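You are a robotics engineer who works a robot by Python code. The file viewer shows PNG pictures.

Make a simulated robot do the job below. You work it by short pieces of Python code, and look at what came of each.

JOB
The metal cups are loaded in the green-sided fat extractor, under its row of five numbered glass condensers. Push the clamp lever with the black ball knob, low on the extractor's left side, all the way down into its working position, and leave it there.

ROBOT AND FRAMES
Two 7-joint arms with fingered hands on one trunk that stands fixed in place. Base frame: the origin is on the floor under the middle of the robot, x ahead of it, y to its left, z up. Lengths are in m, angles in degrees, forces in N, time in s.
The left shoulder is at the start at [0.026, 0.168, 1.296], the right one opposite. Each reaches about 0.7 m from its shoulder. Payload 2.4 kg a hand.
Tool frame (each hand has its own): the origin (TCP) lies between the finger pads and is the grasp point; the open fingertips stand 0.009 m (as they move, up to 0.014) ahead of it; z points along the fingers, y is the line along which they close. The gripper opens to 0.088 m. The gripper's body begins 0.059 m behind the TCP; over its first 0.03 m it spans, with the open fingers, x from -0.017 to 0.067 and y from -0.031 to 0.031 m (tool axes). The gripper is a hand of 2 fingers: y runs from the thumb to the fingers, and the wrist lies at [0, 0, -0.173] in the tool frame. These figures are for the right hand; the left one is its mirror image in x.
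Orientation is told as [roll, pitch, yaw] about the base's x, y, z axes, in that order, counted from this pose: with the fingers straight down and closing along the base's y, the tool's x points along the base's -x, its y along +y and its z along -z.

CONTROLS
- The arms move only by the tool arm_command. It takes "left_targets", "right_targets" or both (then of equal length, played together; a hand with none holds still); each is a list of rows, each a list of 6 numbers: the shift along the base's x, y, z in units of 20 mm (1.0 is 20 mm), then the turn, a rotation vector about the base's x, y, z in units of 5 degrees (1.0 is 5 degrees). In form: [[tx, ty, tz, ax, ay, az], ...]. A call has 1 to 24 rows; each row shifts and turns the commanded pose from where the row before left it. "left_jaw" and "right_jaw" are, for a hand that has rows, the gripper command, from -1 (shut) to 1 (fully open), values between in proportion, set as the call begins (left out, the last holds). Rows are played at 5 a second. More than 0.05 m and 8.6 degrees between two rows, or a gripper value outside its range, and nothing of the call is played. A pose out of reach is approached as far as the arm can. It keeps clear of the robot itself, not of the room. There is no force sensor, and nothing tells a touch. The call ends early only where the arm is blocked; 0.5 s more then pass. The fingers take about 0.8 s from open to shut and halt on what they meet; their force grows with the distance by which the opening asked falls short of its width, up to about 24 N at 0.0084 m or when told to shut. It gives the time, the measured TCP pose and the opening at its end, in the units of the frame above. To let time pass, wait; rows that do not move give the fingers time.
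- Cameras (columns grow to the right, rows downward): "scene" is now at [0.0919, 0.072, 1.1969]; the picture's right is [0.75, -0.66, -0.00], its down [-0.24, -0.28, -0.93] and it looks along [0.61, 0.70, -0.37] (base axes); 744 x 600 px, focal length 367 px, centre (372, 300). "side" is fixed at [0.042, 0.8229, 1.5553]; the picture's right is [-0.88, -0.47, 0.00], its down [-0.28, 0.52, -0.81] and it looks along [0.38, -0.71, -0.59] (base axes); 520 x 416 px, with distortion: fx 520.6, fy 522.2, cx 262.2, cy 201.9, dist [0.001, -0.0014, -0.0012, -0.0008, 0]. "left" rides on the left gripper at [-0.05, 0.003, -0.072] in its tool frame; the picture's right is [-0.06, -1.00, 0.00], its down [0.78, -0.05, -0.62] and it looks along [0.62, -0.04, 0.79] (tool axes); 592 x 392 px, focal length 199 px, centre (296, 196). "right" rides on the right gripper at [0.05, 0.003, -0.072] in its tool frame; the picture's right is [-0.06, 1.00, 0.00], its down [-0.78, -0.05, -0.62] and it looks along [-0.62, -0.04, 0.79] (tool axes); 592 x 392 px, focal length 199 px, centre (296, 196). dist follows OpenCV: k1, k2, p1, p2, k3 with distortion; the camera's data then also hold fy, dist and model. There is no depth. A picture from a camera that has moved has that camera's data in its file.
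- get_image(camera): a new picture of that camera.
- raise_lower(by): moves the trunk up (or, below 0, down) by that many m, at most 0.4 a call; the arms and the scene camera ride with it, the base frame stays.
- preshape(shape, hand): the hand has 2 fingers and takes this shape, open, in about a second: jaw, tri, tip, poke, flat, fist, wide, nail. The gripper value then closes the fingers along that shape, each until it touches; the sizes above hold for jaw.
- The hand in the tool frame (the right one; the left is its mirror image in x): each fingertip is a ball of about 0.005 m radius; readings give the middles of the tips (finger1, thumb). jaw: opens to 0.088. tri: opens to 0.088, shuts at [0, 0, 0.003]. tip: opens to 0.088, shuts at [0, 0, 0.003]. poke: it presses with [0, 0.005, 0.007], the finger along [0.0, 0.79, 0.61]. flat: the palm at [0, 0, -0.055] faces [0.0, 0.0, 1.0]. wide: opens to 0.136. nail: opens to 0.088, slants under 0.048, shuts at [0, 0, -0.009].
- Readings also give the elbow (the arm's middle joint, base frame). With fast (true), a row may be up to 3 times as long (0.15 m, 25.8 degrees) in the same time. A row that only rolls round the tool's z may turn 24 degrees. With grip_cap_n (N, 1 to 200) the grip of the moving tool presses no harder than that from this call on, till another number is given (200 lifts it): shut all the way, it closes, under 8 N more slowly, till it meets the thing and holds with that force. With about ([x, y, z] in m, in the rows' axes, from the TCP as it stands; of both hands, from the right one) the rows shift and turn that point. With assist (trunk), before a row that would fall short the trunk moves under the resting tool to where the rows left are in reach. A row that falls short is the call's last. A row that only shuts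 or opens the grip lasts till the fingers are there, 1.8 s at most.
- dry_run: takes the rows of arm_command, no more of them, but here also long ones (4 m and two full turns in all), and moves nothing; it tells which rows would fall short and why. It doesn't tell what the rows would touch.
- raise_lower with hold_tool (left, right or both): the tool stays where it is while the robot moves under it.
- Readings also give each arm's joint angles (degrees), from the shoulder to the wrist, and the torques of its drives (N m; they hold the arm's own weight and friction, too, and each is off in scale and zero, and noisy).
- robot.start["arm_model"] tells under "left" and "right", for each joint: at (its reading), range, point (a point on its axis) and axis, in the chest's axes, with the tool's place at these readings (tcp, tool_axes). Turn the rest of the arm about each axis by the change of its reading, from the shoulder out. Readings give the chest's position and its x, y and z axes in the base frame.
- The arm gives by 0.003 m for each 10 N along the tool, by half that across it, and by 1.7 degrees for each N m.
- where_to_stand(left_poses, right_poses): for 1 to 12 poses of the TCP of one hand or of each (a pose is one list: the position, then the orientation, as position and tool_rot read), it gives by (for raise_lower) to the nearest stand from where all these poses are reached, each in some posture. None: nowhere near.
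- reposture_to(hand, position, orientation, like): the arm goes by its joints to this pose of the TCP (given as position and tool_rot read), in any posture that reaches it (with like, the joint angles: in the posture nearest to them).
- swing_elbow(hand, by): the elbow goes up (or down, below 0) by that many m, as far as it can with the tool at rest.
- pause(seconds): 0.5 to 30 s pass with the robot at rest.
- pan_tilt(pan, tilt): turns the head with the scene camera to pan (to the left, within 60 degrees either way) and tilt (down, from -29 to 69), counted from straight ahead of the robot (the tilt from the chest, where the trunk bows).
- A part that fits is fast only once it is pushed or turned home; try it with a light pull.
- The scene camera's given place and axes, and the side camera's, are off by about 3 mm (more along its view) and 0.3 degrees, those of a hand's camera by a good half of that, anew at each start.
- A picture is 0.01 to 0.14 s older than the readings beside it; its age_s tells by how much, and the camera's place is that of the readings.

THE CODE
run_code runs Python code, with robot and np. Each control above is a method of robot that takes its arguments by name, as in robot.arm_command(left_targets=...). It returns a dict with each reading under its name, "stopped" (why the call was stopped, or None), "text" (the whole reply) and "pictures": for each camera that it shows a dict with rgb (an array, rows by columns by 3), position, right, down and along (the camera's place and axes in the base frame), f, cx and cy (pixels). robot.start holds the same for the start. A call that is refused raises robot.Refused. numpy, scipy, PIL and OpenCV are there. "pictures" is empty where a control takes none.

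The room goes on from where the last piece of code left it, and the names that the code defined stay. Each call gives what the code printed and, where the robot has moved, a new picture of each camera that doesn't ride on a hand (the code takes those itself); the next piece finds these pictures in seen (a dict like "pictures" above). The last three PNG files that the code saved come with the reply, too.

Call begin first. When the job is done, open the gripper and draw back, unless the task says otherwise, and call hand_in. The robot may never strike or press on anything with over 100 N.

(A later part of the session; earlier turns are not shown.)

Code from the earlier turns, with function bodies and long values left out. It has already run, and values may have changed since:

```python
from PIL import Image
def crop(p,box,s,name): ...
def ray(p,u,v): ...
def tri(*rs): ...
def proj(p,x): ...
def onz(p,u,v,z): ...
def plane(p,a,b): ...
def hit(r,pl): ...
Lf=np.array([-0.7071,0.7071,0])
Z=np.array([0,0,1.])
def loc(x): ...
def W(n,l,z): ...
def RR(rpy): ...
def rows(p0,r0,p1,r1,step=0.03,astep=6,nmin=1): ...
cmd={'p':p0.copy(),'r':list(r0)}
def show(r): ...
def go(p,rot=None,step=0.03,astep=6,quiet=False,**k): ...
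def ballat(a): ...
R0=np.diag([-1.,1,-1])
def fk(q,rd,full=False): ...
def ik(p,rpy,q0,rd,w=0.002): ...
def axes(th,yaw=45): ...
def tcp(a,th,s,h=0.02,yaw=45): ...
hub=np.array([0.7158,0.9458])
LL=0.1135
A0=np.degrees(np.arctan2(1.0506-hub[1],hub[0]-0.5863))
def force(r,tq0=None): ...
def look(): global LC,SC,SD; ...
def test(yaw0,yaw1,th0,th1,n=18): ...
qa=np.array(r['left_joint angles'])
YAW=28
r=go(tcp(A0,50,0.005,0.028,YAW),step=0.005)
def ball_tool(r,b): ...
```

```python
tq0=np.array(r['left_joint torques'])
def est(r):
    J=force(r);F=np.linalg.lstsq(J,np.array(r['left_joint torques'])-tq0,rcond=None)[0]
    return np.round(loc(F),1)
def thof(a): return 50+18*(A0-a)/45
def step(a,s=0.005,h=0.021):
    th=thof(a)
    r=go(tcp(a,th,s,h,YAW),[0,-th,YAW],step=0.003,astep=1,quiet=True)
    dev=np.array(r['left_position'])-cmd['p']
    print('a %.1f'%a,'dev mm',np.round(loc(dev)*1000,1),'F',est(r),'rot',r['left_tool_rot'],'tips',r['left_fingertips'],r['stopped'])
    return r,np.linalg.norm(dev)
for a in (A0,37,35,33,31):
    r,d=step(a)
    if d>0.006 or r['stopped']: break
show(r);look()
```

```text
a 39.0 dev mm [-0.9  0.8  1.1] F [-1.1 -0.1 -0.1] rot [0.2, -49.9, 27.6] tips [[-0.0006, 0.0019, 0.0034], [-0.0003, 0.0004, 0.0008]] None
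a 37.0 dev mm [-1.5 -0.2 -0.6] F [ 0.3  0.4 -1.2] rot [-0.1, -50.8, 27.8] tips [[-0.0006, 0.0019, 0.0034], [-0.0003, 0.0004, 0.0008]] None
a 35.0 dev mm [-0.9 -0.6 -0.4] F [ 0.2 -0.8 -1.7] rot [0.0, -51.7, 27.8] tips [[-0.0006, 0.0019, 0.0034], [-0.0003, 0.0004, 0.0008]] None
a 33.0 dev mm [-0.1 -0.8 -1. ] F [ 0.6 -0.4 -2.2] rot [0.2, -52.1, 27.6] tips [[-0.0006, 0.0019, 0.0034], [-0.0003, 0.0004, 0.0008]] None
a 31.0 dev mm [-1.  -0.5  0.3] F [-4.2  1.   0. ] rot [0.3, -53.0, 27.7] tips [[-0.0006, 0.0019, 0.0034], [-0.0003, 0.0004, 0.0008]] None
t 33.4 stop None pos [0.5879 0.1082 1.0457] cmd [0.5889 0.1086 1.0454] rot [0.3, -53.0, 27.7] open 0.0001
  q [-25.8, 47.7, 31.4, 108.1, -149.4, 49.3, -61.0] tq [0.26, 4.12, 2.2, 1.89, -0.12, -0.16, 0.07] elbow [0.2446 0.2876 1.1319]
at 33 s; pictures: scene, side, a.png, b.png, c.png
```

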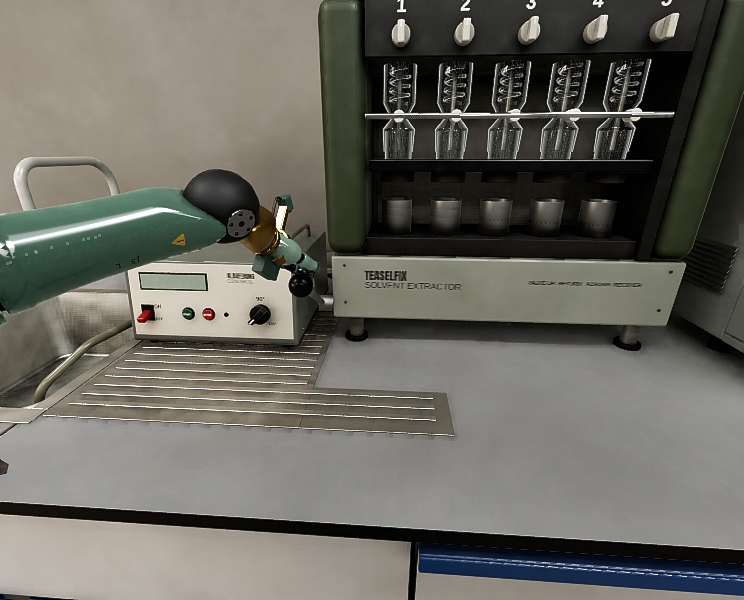

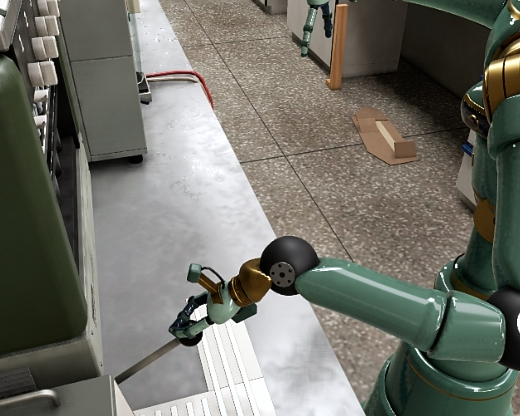

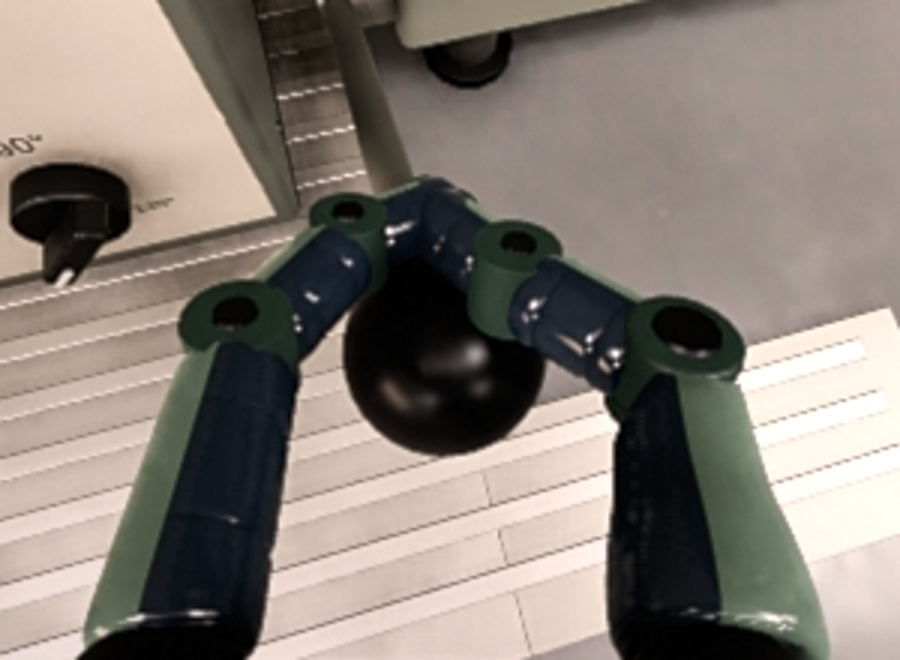

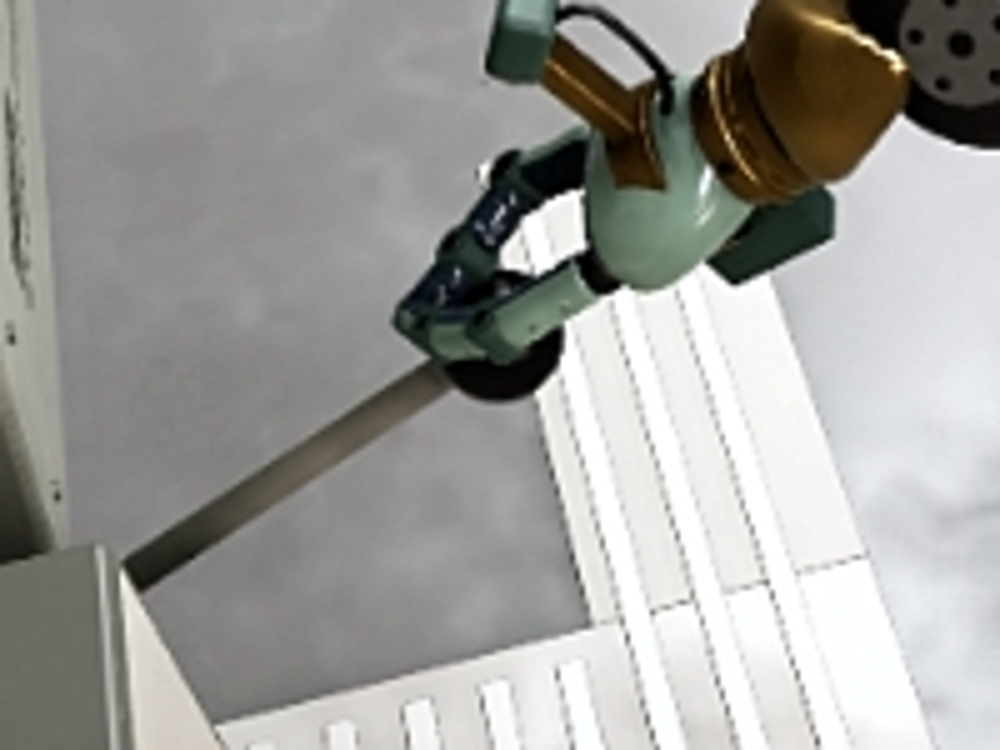

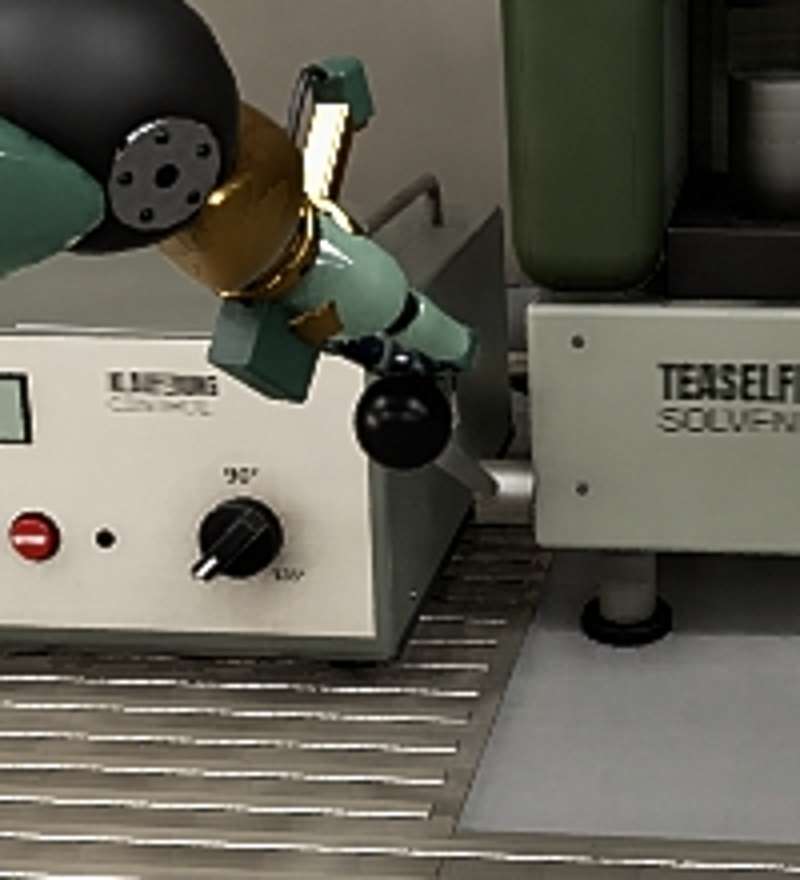

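```python
def ang(SC,u,v):
    b=hit(ray(SC,u,v),(Lf*LL,Lf));n,l,z=loc(b);return loc(b),np.degrees(np.arctan2(z-hub[1],hub[0]-n)),np.hypot(z-hub[1],hub[0]-n)
print(ang(SC,200+404/4,180+421/4), ang(SD,90+499/5,266+336/5))
for a in (29,27,25,23,21,19,17,15):
    r,d=step(a)
    if d>0.004 or r['stopped'] or np.linalg.norm(est(r))>25 or r['left_joint angles'][4]<-161: break
show(r);look()
```

```text
(array([0.572 , 0.1135, 1.0314]), np.float64(30.764120477549174), np.float64(0.16734933522425488)) (array([0.5739, 0.1135, 1.0329]), np.float64(31.54212444240284), np.float64(0.1664993093078767))
a 29.0 dev mm [ 0.4  0.6 -1.1] F [ 0.4 -0.5 -2.4] rot [-0.2, -54.0, 27.9] tips [[-0.0006, 0.0019, 0.0034], [-0.0003, 0.0004, 0.0008]] None
a 27.0 dev mm [-0.2 -0.4 -0.1] F [-3.1  0.3 -0.7] rot [0.4, -54.7, 27.6] tips [[-0.0006, 0.0019, 0.0034], [-0.0003, 0.0004, 0.0008]] None
a 25.0 dev mm [ 0.  -1.2 -0.7] F [-1.9  0.  -1.4] rot [0.2, -55.4, 27.7] tips [[-0.0006, 0.0019, 0.0034], [-0.0003, 0.0004, 0.0008]] None
a 23.0 dev mm [-1.1  1.  -2. ] F [-6.4  1.8  0.8] rot [-0.2, -56.4, 28.0] tips [[-0.0006, 0.0019, 0.0034], [-0.0003, 0.0004, 0.0008]] None
a 21.0 dev mm [-1.1 -0.7 -0.3] F [-4.3  0.2 -0.4] rot [0.3, -56.9, 27.6] tips [[-0.0006, 0.0019, 0.0034], [-0.0003, 0.0004, 0.0008]] None
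a 19.0 dev mm [-0.3  1.  -0.6] F [-4.8  1.  -0.4] rot [0.1, -57.7, 27.8] tips [[-0.0006, 0.0019, 0.0034], [-0.0003, 0.0004, 0.0008]] None
a 17.0 dev mm [-0.4 -0.5  0.3] F [-4.  -0.2 -0.7] rot [-0.2, -58.6, 27.9] tips [[-0.0006, 0.0019, 0.0034], [-0.0003, 0.0004, 0.0008]] None
a 15.0 dev mm [-0.5  0.6 -0.4] F [-6.1  1.5 -0.1] rot [0.3, -59.2, 27.7] tips [[-0.0006, 0.0019, 0.0034], [-0.0003, 0.0004, 0.0008]] None
t 39.2 stop None pos [0.5686 0.1097 1.0041] cmd [0.5692 0.1091 1.0045] rot [0.3, -59.2, 27.7] open 0.0001
  q [-26.8, 36.9, 28.9, 107.1, -160.3, 37.5, -61.8] tq [-0.33, 3.56, 1.96, 1.59, -0.09, -0.08, 0.03] elbow [0.2068 0.2758 1.1006]
at 39 s; pictures: scene, side, a.png, b.png, c.png
```

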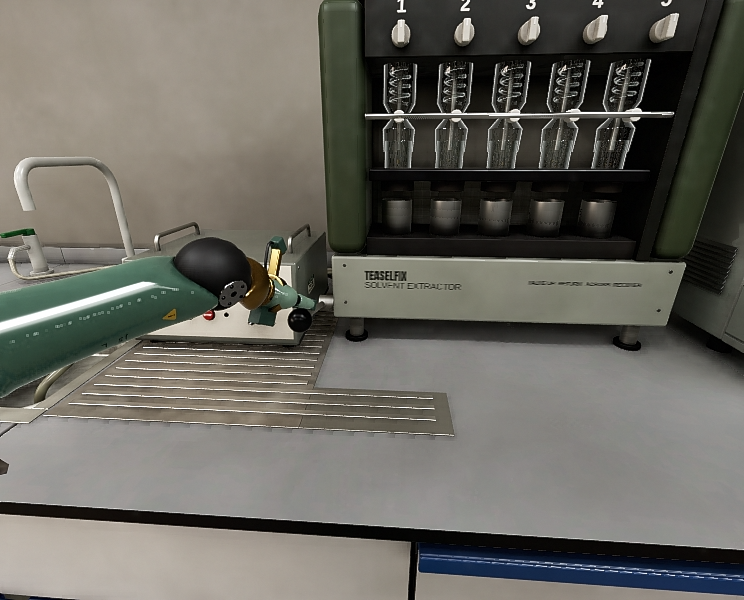

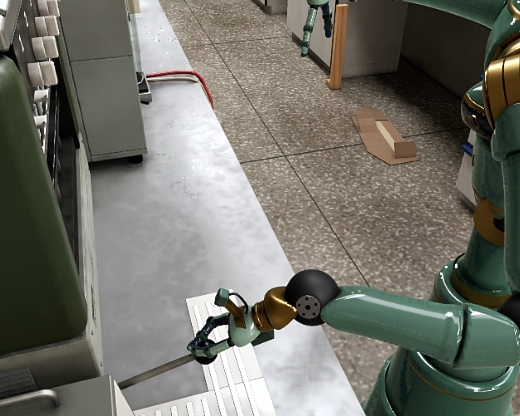

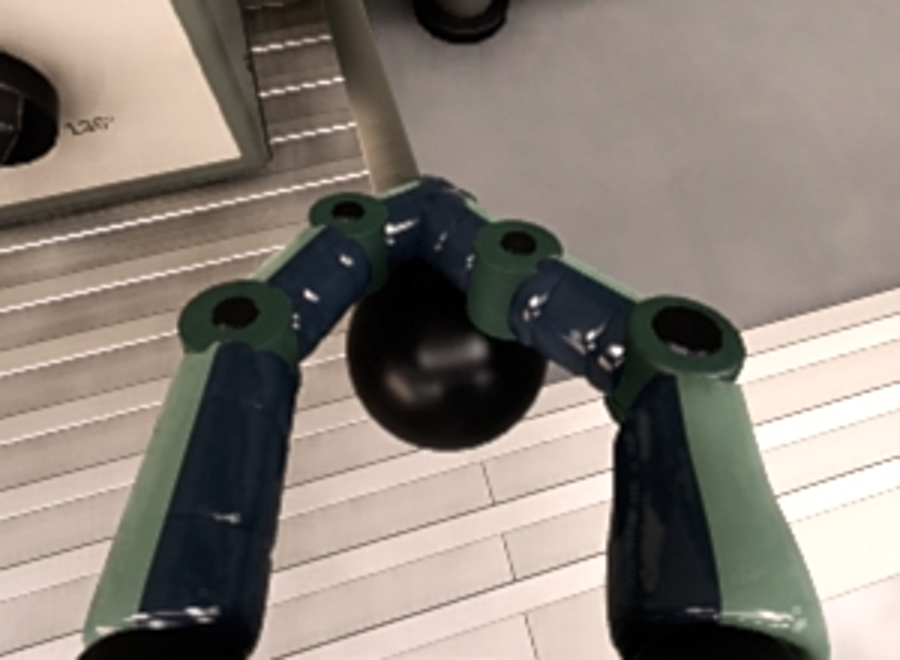

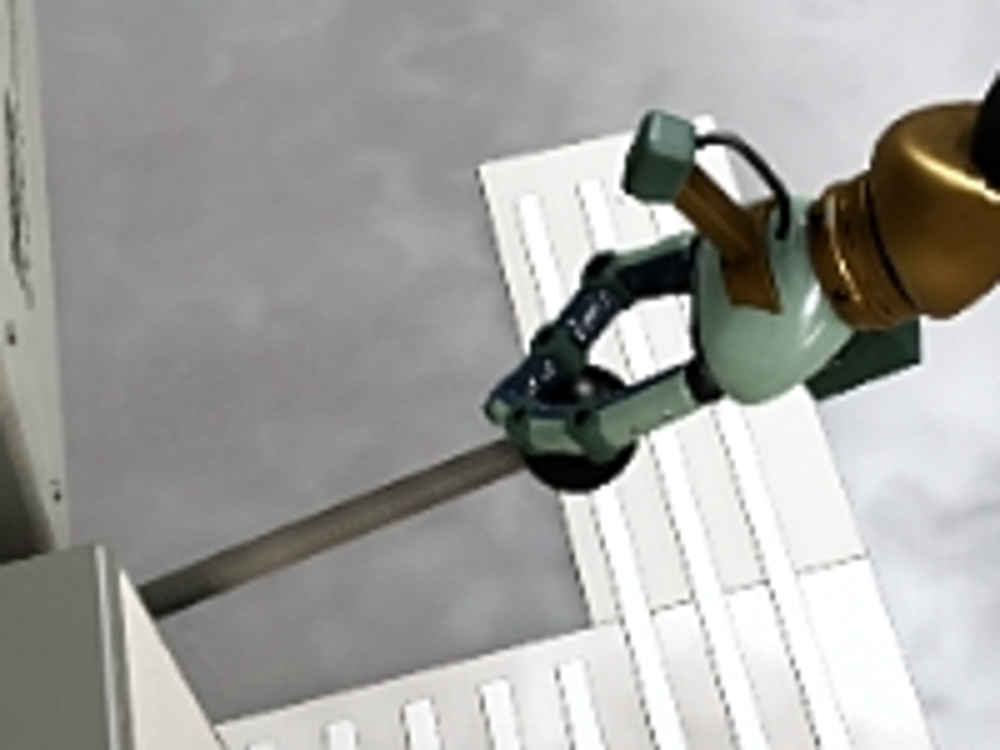

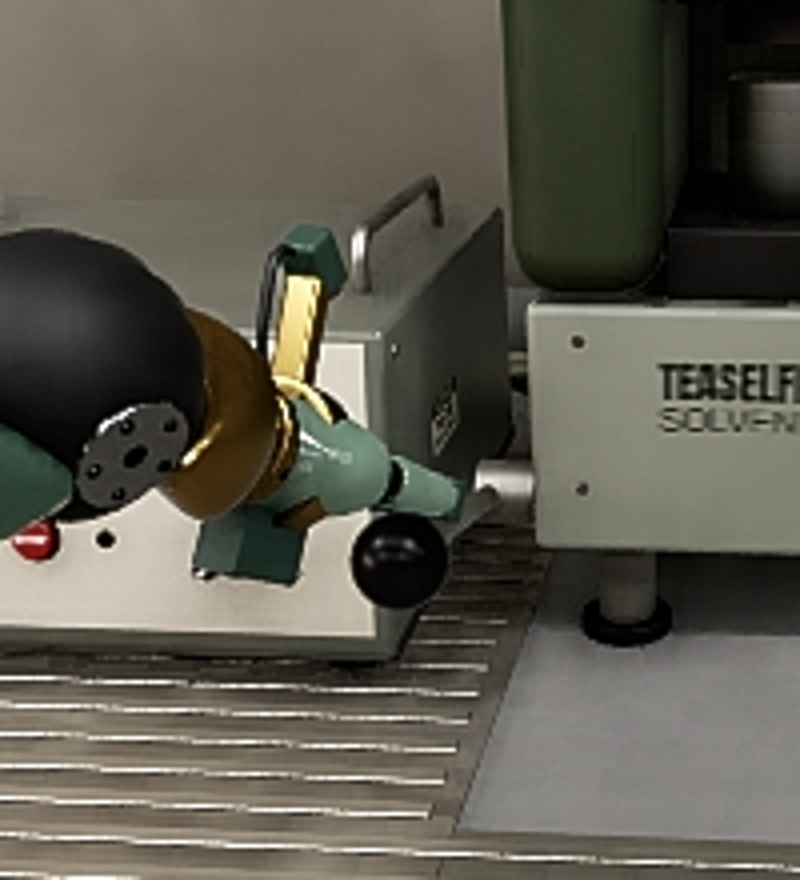

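```python
print(ang(SC,200+399/4,180+561/4), ang(SD,90+577/5,266+428/5))
for YAW in (24,20,16):
    r,d=step(15)
show(r)
tq0=np.array(r['left_joint torques'])
for a in (13,11,9,7,5):
    r,d=step(a)
    if d>0.004 or r['stopped'] or np.linalg.norm(est(r))>20 or r['left_joint angles'][4]<-161: break
show(r);look()
```

```text
(array([0.5528, 0.1135, 0.9888]), np.float64(14.77816173293737), np.float64(0.168576392178739)) (array([0.5567, 0.1135, 0.9899]), np.float64(15.49253079531191), np.float64(0.16509881889341307))
a 15.0 dev mm [-1.3  1.3 -1.6] F [-5.6  1.6  0.1] rot [0.4, -59.3, 23.9] tips [[-0.0006, 0.0019, 0.0034], [-0.0003, 0.0004, 0.0008]] None
a 15.0 dev mm [-0.7  0.2 -1.3] F [-6.3  2.5  1.3] rot [-0.3, -59.4, 20.3] tips [[-0.0006, 0.0019, 0.0034], [-0.0003, 0.0004, 0.0008]] None
a 15.0 dev mm [-0.8 -0.8  1. ] F [-4.7  3.1  1.4] rot [0.0, -59.5, 15.8] tips [[-0.0006, 0.0019, 0.0034], [-0.0003, 0.0004, 0.0008]] None
t 43.0 stop None pos [0.5671 0.1055 1.0055] cmd [0.5679 0.1063 1.0045] rot [0.0, -59.5, 15.8] open 0.0001
  q [-37.0, 49.1, 27.5, 102.9, -144.0, 22.8, -67.8] tq [-0.02, 4.18, 2.54, 1.42, 0.02, -0.42, 0.02] elbow [0.2253 0.3086 1.1525]
a 13.0 dev mm [ 1.3 -0.9 -0.8] F [ 2.3 -1.6 -2.2] rot [-0.2, -60.4, 16.1] tips [[-0.0006, 0.0019, 0.0034], [-0.0003, 0.0004, 0.0008]] None
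a 11.0 dev mm [ 0.2 -0.6 -0.4] F [-0.3 -0.6 -0.9] rot [0.4, -60.7, 15.4] tips [[-0.0006, 0.0019, 0.0034], [-0.0003, 0.0004, 0.0008]] None
a 9.0 dev mm [-1.  -0.2  0. ] F [-0.5 -1.4 -0.9] rot [0.4, -61.7, 15.4] tips [[-0.0006, 0.0019, 0.0034], [-0.0003, 0.0004, 0.0008]] None
a 7.0 dev mm [-0.5 -2.  -1.4] F [-1.  -0.3 -0.5] rot [0.0, -62.3, 15.8] tips [[-0.0006, 0.0019, 0.0034], [-0.0003, 0.0004, 0.0008]] None
a 5.0 dev mm [-0.3  0.  -0.8] F [-1.8  0.5 -0.9] rot [0.1, -63.3, 15.8] tips [[-0.0006, 0.0019, 0.0034], [-0.0003, 0.0004, 0.0008]] None
t 46.7 stop None pos [0.5616 0.1068 0.9761] cmd [0.5619 0.1068 0.9769] rot [0.1, -63.3, 15.8] open 0.0001
  q [-32.7, 42.4, 23.8, 98.0, -144.8, 15.5, -75.2] tq [-0.81, 3.61, 1.9, 1.18, -0.08, -0.17, 0.03] elbow [0.2099 0.2992 1.1228]
at 47 s; pictures: scene, side, a.png, b.png, c.png
```

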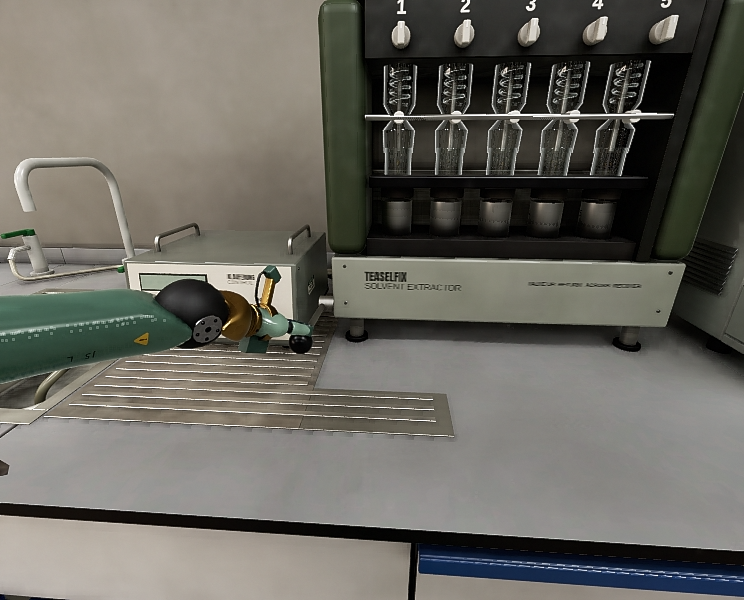

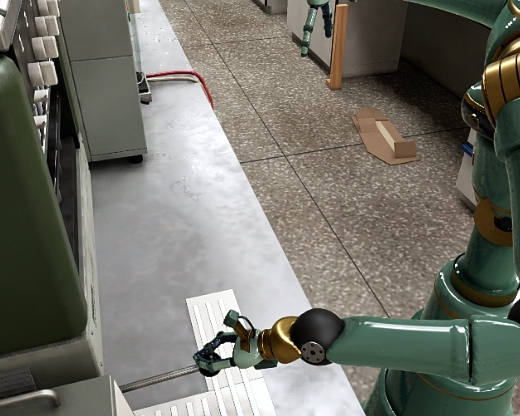

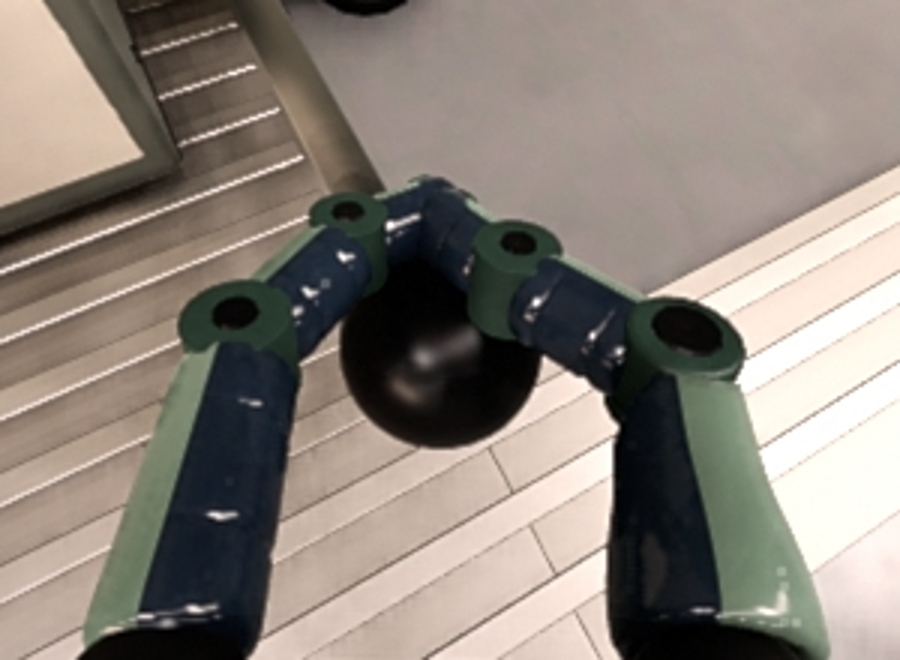

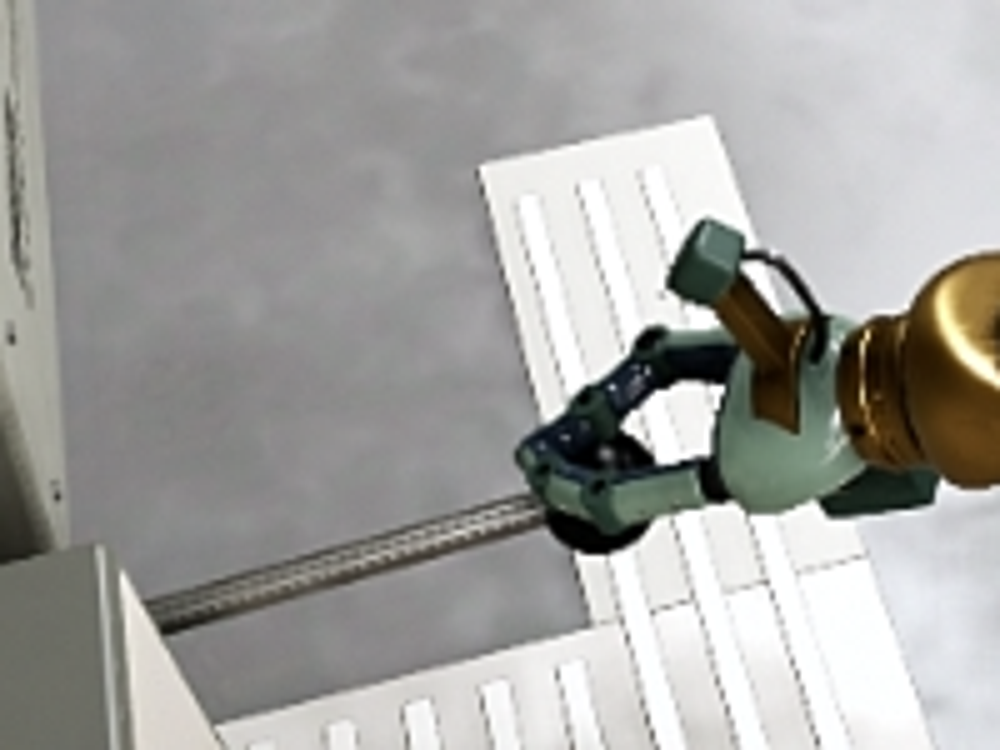

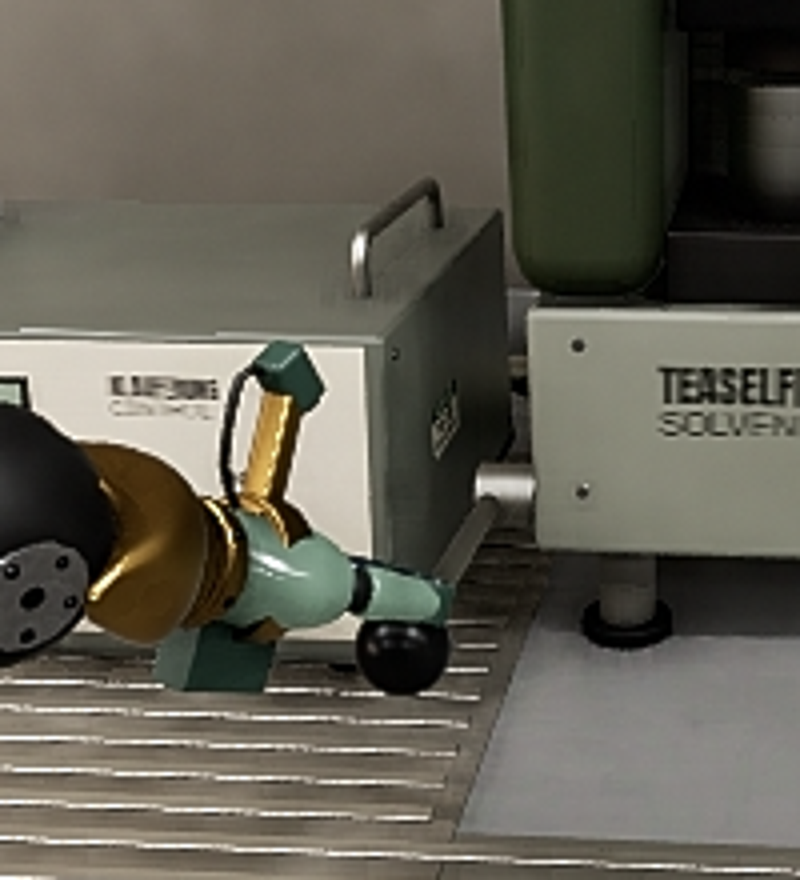

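```python
tq0=np.array(r['left_joint torques'])
for a in np.arange(4,-9,-1.):
    r,d=step(a)
    if d>0.004 or r['stopped'] or np.linalg.norm(est(r))>12 or r['left_joint angles'][4]<-161: break
show(r);look()
```

```text
a 4.0 dev mm [-1.6 -1.6  0.4] F [ 1.7 -1.2 -0.7] rot [0.7, -63.6, 15.3] tips [[-0.0006, 0.0019, 0.0034], [-0.0003, 0.0004, 0.0008]] None
a 3.0 dev mm [-0.8 -0.8 -0.8] F [ 3.2 -1.2 -1.2] rot [0.2, -64.3, 15.7] tips [[-0.0006, 0.0019, 0.0034], [-0.0003, 0.0004, 0.0008]] None
a 2.0 dev mm [-0.3 -0.7 -0.1] F [ 0.8 -0.4 -0. ] rot [0.2, -64.3, 15.8] tips [[-0.0006, 0.0019, 0.0034], [-0.0003, 0.0004, 0.0008]] None
a 1.0 dev mm [-0.9 -0.1 -0.3] F [ 2.5 -1.9 -1.3] rot [-0.2, -64.8, 16.2] tips [[-0.0006, 0.0019, 0.0034], [-0.0003, 0.0004, 0.0008]] None
a 0.0 dev mm [ 0.8  0.4 -0.9] F [ 1.6 -1.5  0.1] rot [0.4, -65.3, 15.6] tips [[-0.0006, 0.0019, 0.0034], [-0.0003, 0.0004, 0.0008]] None
a -1.0 dev mm [ 0.  -0.1  1.3] F [-0.  -1.6  0.7] rot [-0.2, -65.8, 16.1] tips [[-0.0006, 0.0019, 0.0034], [-0.0003, 0.0004, 0.0008]] None
a -2.0 dev mm [-0.4 -0.1  1. ] F [ 3.  -2.  -2.4] rot [0.4, -66.2, 15.6] tips [[-0.0006, 0.0019, 0.0034], [-0.0003, 0.0004, 0.0008]] None
a -3.0 dev mm [ 0.8 -0.7  2.2] F [ 4.8 -1.1 -8.4] rot [0.5, -66.5, 15.5] tips [[-0.0006, 0.0019, 0.0034], [-0.0003, 0.0004, 0.0008]] None
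a -4.0 dev mm [0.8 0.4 2.6] F [ 0.4 -0.1 -6.4] rot [-0.1, -67.2, 15.7] tips [[-0.0006, 0.0019, 0.0034], [-0.0003, 0.0004, 0.0008]] None
a -5.0 dev mm [ 1.8 -2.2  3.5] F [  5.6   0.3 -13.4] rot [0.3, -67.6, 15.4] tips [[-0.0006, 0.0019, 0.0034], [-0.0003, 0.0004, 0.0008]] None
t 51.7 stop None pos [0.5626 0.1051 0.9523] cmd [0.5609 0.1074 0.9488] rot [0.3, -67.6, 15.4] open 0.0001
  q [-29.3, 40.0, 19.5, 90.6, -141.1, 5.6, -82.6] tq [-3.7, 1.82, -0.84, -2.51, 0.03, 2.5, 0.08] elbow [0.2088 0.284  1.1104]
at 52 s; pictures: scene, side, a.png, b.png, c.png
```

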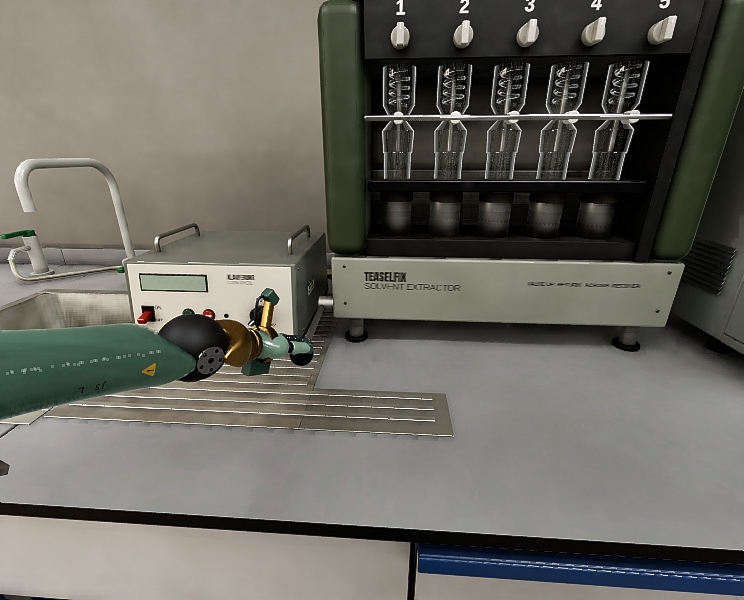

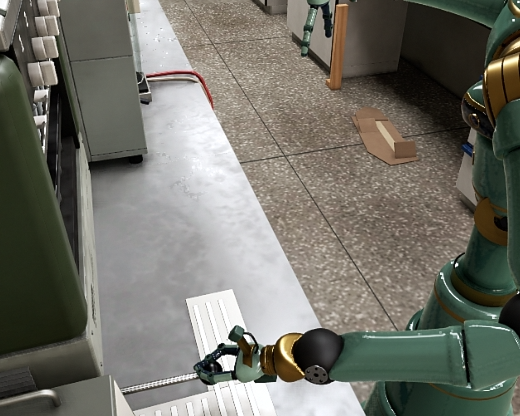

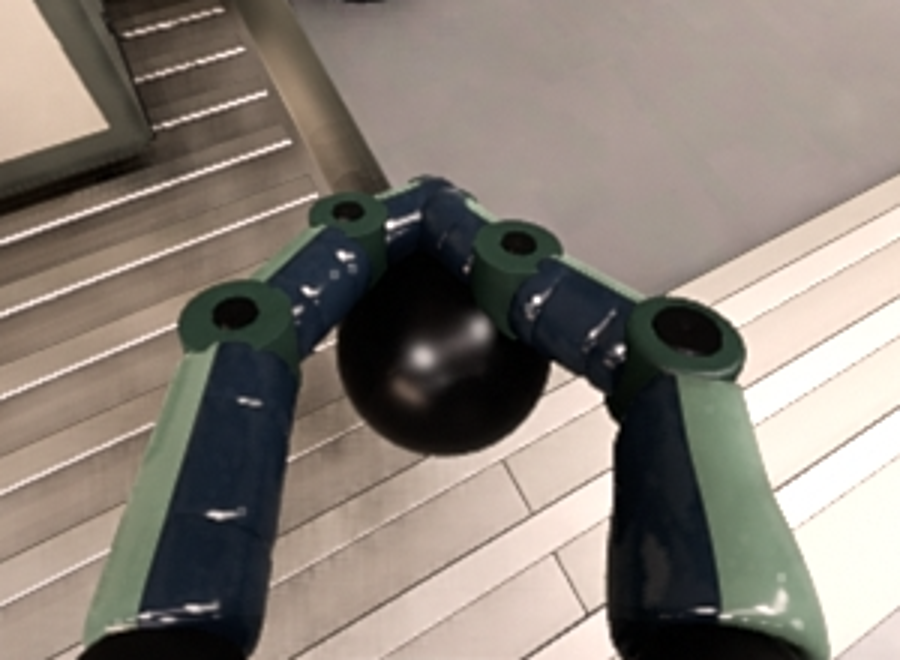

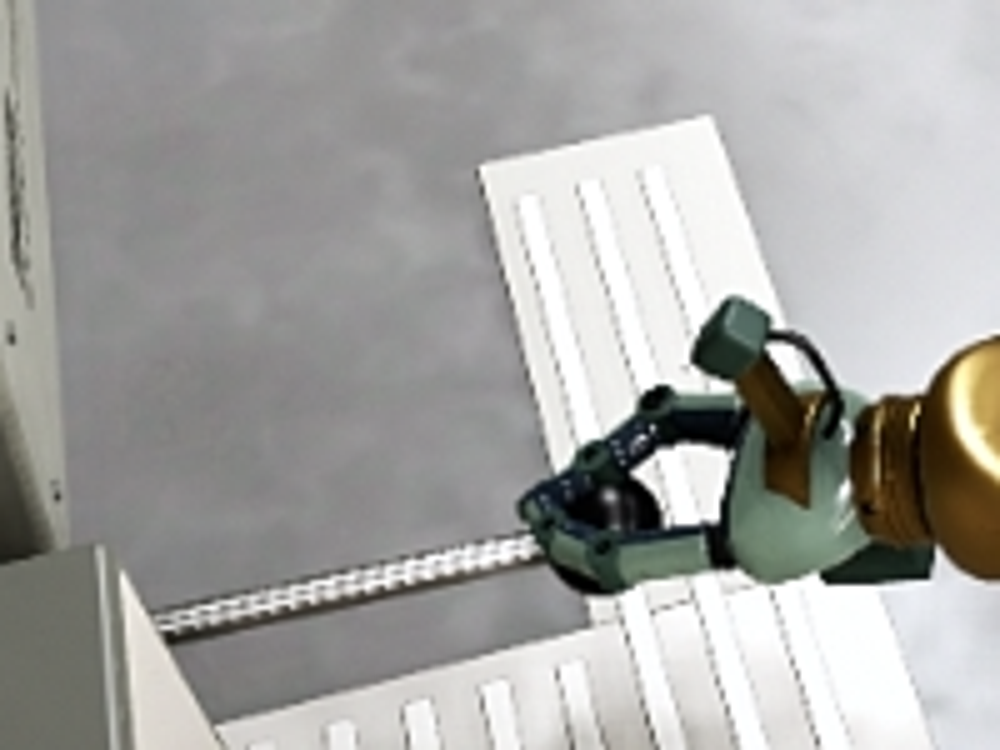

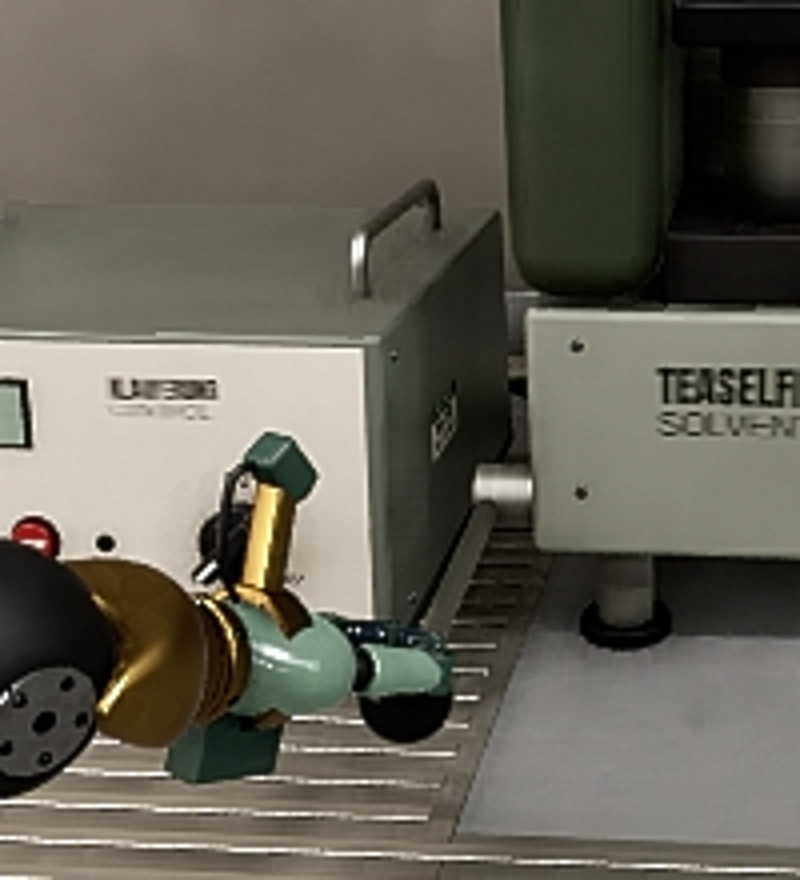

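```python
print(ang(SC,200+406/4,180+696/4))
def rodang(SD):
    g=SD['rgb'].astype(float).mean(2);out=[]
    for u in (165,175,185):
        col=g[366:400,u-2:u+3].mean(1)
        out.append(np.round(col).astype(int).tolist())
    return out
def strip(SD):
    return np.array(Image.fromarray(SD['rgb']).crop((120,355,240,400)).resize((960,360),Image.BICUBIC))
ims=[strip(SD)];prof=[rodang(SD)[2]]
for a in (-6,-7):
    r,d=step(a,s=0.004)
    SD=robot.get_image(camera='side')['pictures']['side'];ims.append(strip(SD));prof.append(rodang(SD)[2])
    if r['stopped'] or np.linalg.norm(est(r))>28: break
show(r);look()
for p in prof: print(p)
Image.fromarray(np.vstack(ims)).save('b.png')
```

```text
(array([0.55  , 0.1135, 0.9405]), np.float64(-1.8309062822363138), np.float64(0.16588468886548868))
a -6.0 dev mm [ 0.6 -2.4  5.9] F [  6.9  -0.5 -19.7] rot [0.7, -68.2, 15.0] tips [[-0.0006, 0.0019, 0.0034], [-0.0003, 0.0004, 0.0008]] None
a -7.0 dev mm [ 3.6 -2.9  8.3] F [  5.7   1.1 -22.7] rot [0.9, -69.1, 14.9] tips [[-0.0006, 0.0019, 0.0034], [-0.0003, 0.0004, 0.0008]] None
t 52.9 stop None pos [0.5641 0.105  0.9518] cmd [0.5605 0.1079 0.9435] rot [0.9, -69.1, 14.9] open 0.0001
  q [-28.6, 39.6, 18.8, 89.4, -141.3, 3.2, -83.0] tq [-6.87, -0.1, -3.61, -5.21, 0.15, 4.35, 0.1] elbow [0.2086 0.2809 1.1089]
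[149, 148, 146, 146, 146, 145, 145, 140, 136, 218, 228, 226, 247, 187, 104, 89, 141, 149, 149, 151, 153, 152, 153, 152, 151, 150, 148, 146, 142, 135, 123, 171, 226, 223]
[149, 149, 148, 146, 146, 146, 146, 140, 130, 214, 228, 224, 246, 184, 104, 88, 141, 149, 150, 152, 153, 152, 152, 152, 151, 150, 148, 145, 141, 135, 124, 171, 225, 224]
[149, 148, 146, 147, 146, 146, 146, 141, 137, 218, 229, 226, 247, 186, 105, 89, 141, 150, 150, 152, 154, 153, 152, 152, 151, 150, 148, 145, 141, 134, 123, 171, 226, 224]
at 53 s; pictures: scene, side, a.png, c.png, b.png
```

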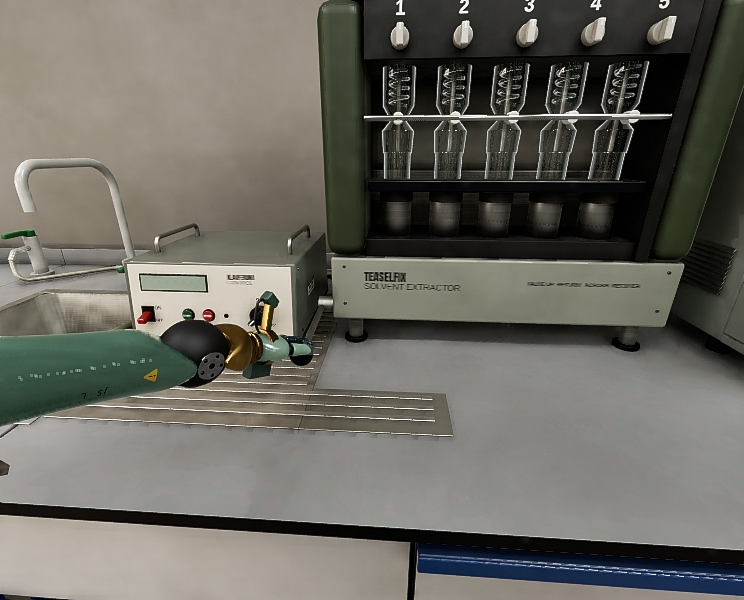

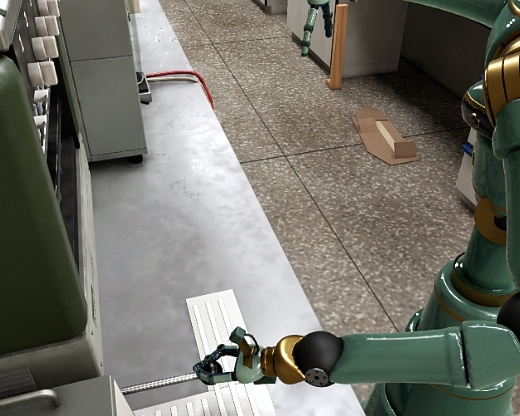

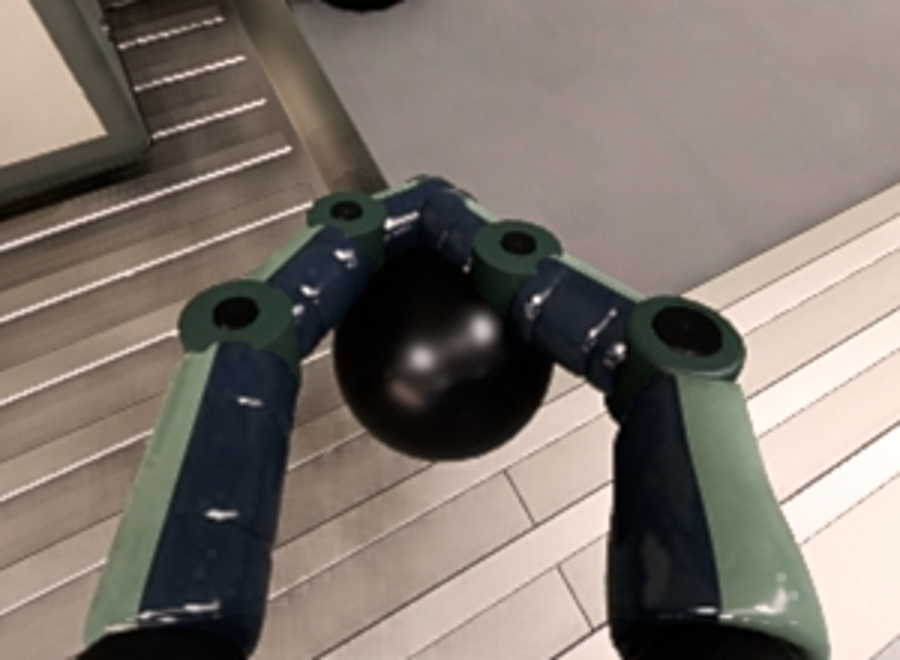

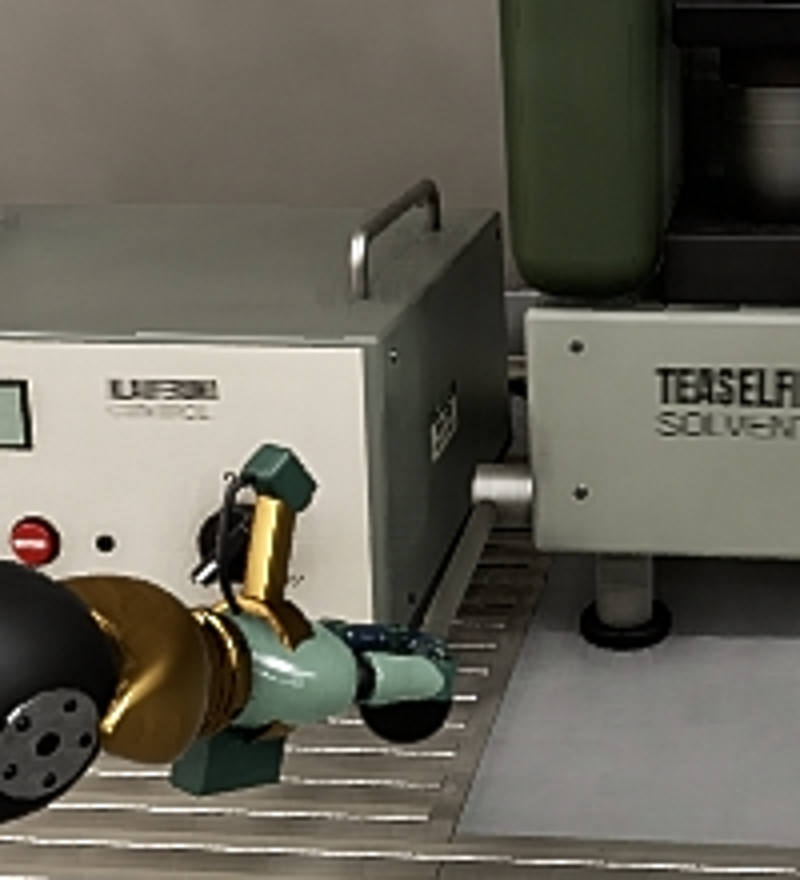

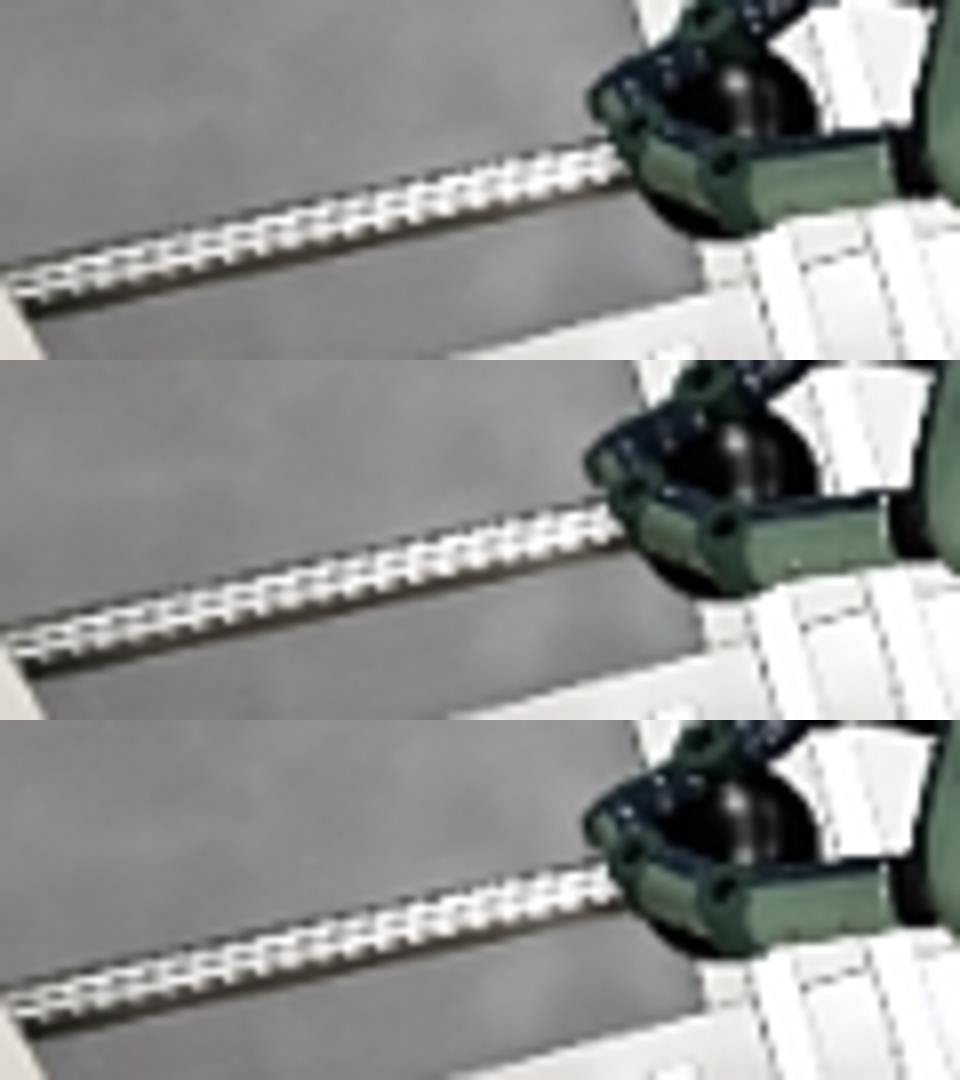

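```python
for a in (-4,-1,2):
    r,d=step(a,s=0.004)
r=go(cmd['p']+0.04*Z,step=0.008)
robot.pause(seconds=2)
look();print(prof[-1]);print(rodang(SD)[2])
```

```text
a -4.0 dev mm [ 1.5 -1.7 -0.2] F [-2.5  1.6 -5. ] rot [0.5, -67.0, 15.5] tips [[-0.0006, 0.0019, 0.0034], [-0.0003, 0.0004, 0.0008]] None
a -1.0 dev mm [-0.1 -0.  -0.9] F [ 2.5 -2.1  0.4] rot [0.1, -65.8, 15.8] tips [[0.0003, 0.0031, 0.0035], [-0.0003, 0.0004, 0.0008]] None
a 2.0 dev mm [-1.5 -0.5  0.6] F [-2.5  0.   3.7] rot [-0.3, -64.6, 16.2] tips [[-0.0004, 0.0019, 0.004], [-0.0003, 0.0004, 0.0008]] None
t 57.3 stop None pos [0.5588 0.109  1.0076] cmd [0.5603 0.1074 1.0089] rot [-0.3, -64.6, 16.2] open 0.0001
  q [-34.6, 40.7, 30.1, 104.0, -140.3, 20.5, -79.7] tq [0.17, 4.18, 2.23, 1.81, 0.0, -0.43, 0.05] elbow [0.2006 0.3007 1.122 ]
[149, 148, 146, 147, 146, 146, 146, 141, 137, 218, 229, 226, 247, 186, 105, 89, 141, 150, 150, 152, 154, 153, 152, 152, 151, 150, 148, 145, 141, 134, 123, 171, 226, 224]
[149, 147, 146, 145, 145, 144, 144, 139, 138, 218, 225, 222, 245, 188, 116, 102, 140, 147, 149, 150, 152, 152, 152, 152, 151, 150, 148, 146, 142, 136, 125, 171, 226, 224]
at 59 s; pictures: scene, side, a.png, b.png, c.png
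```

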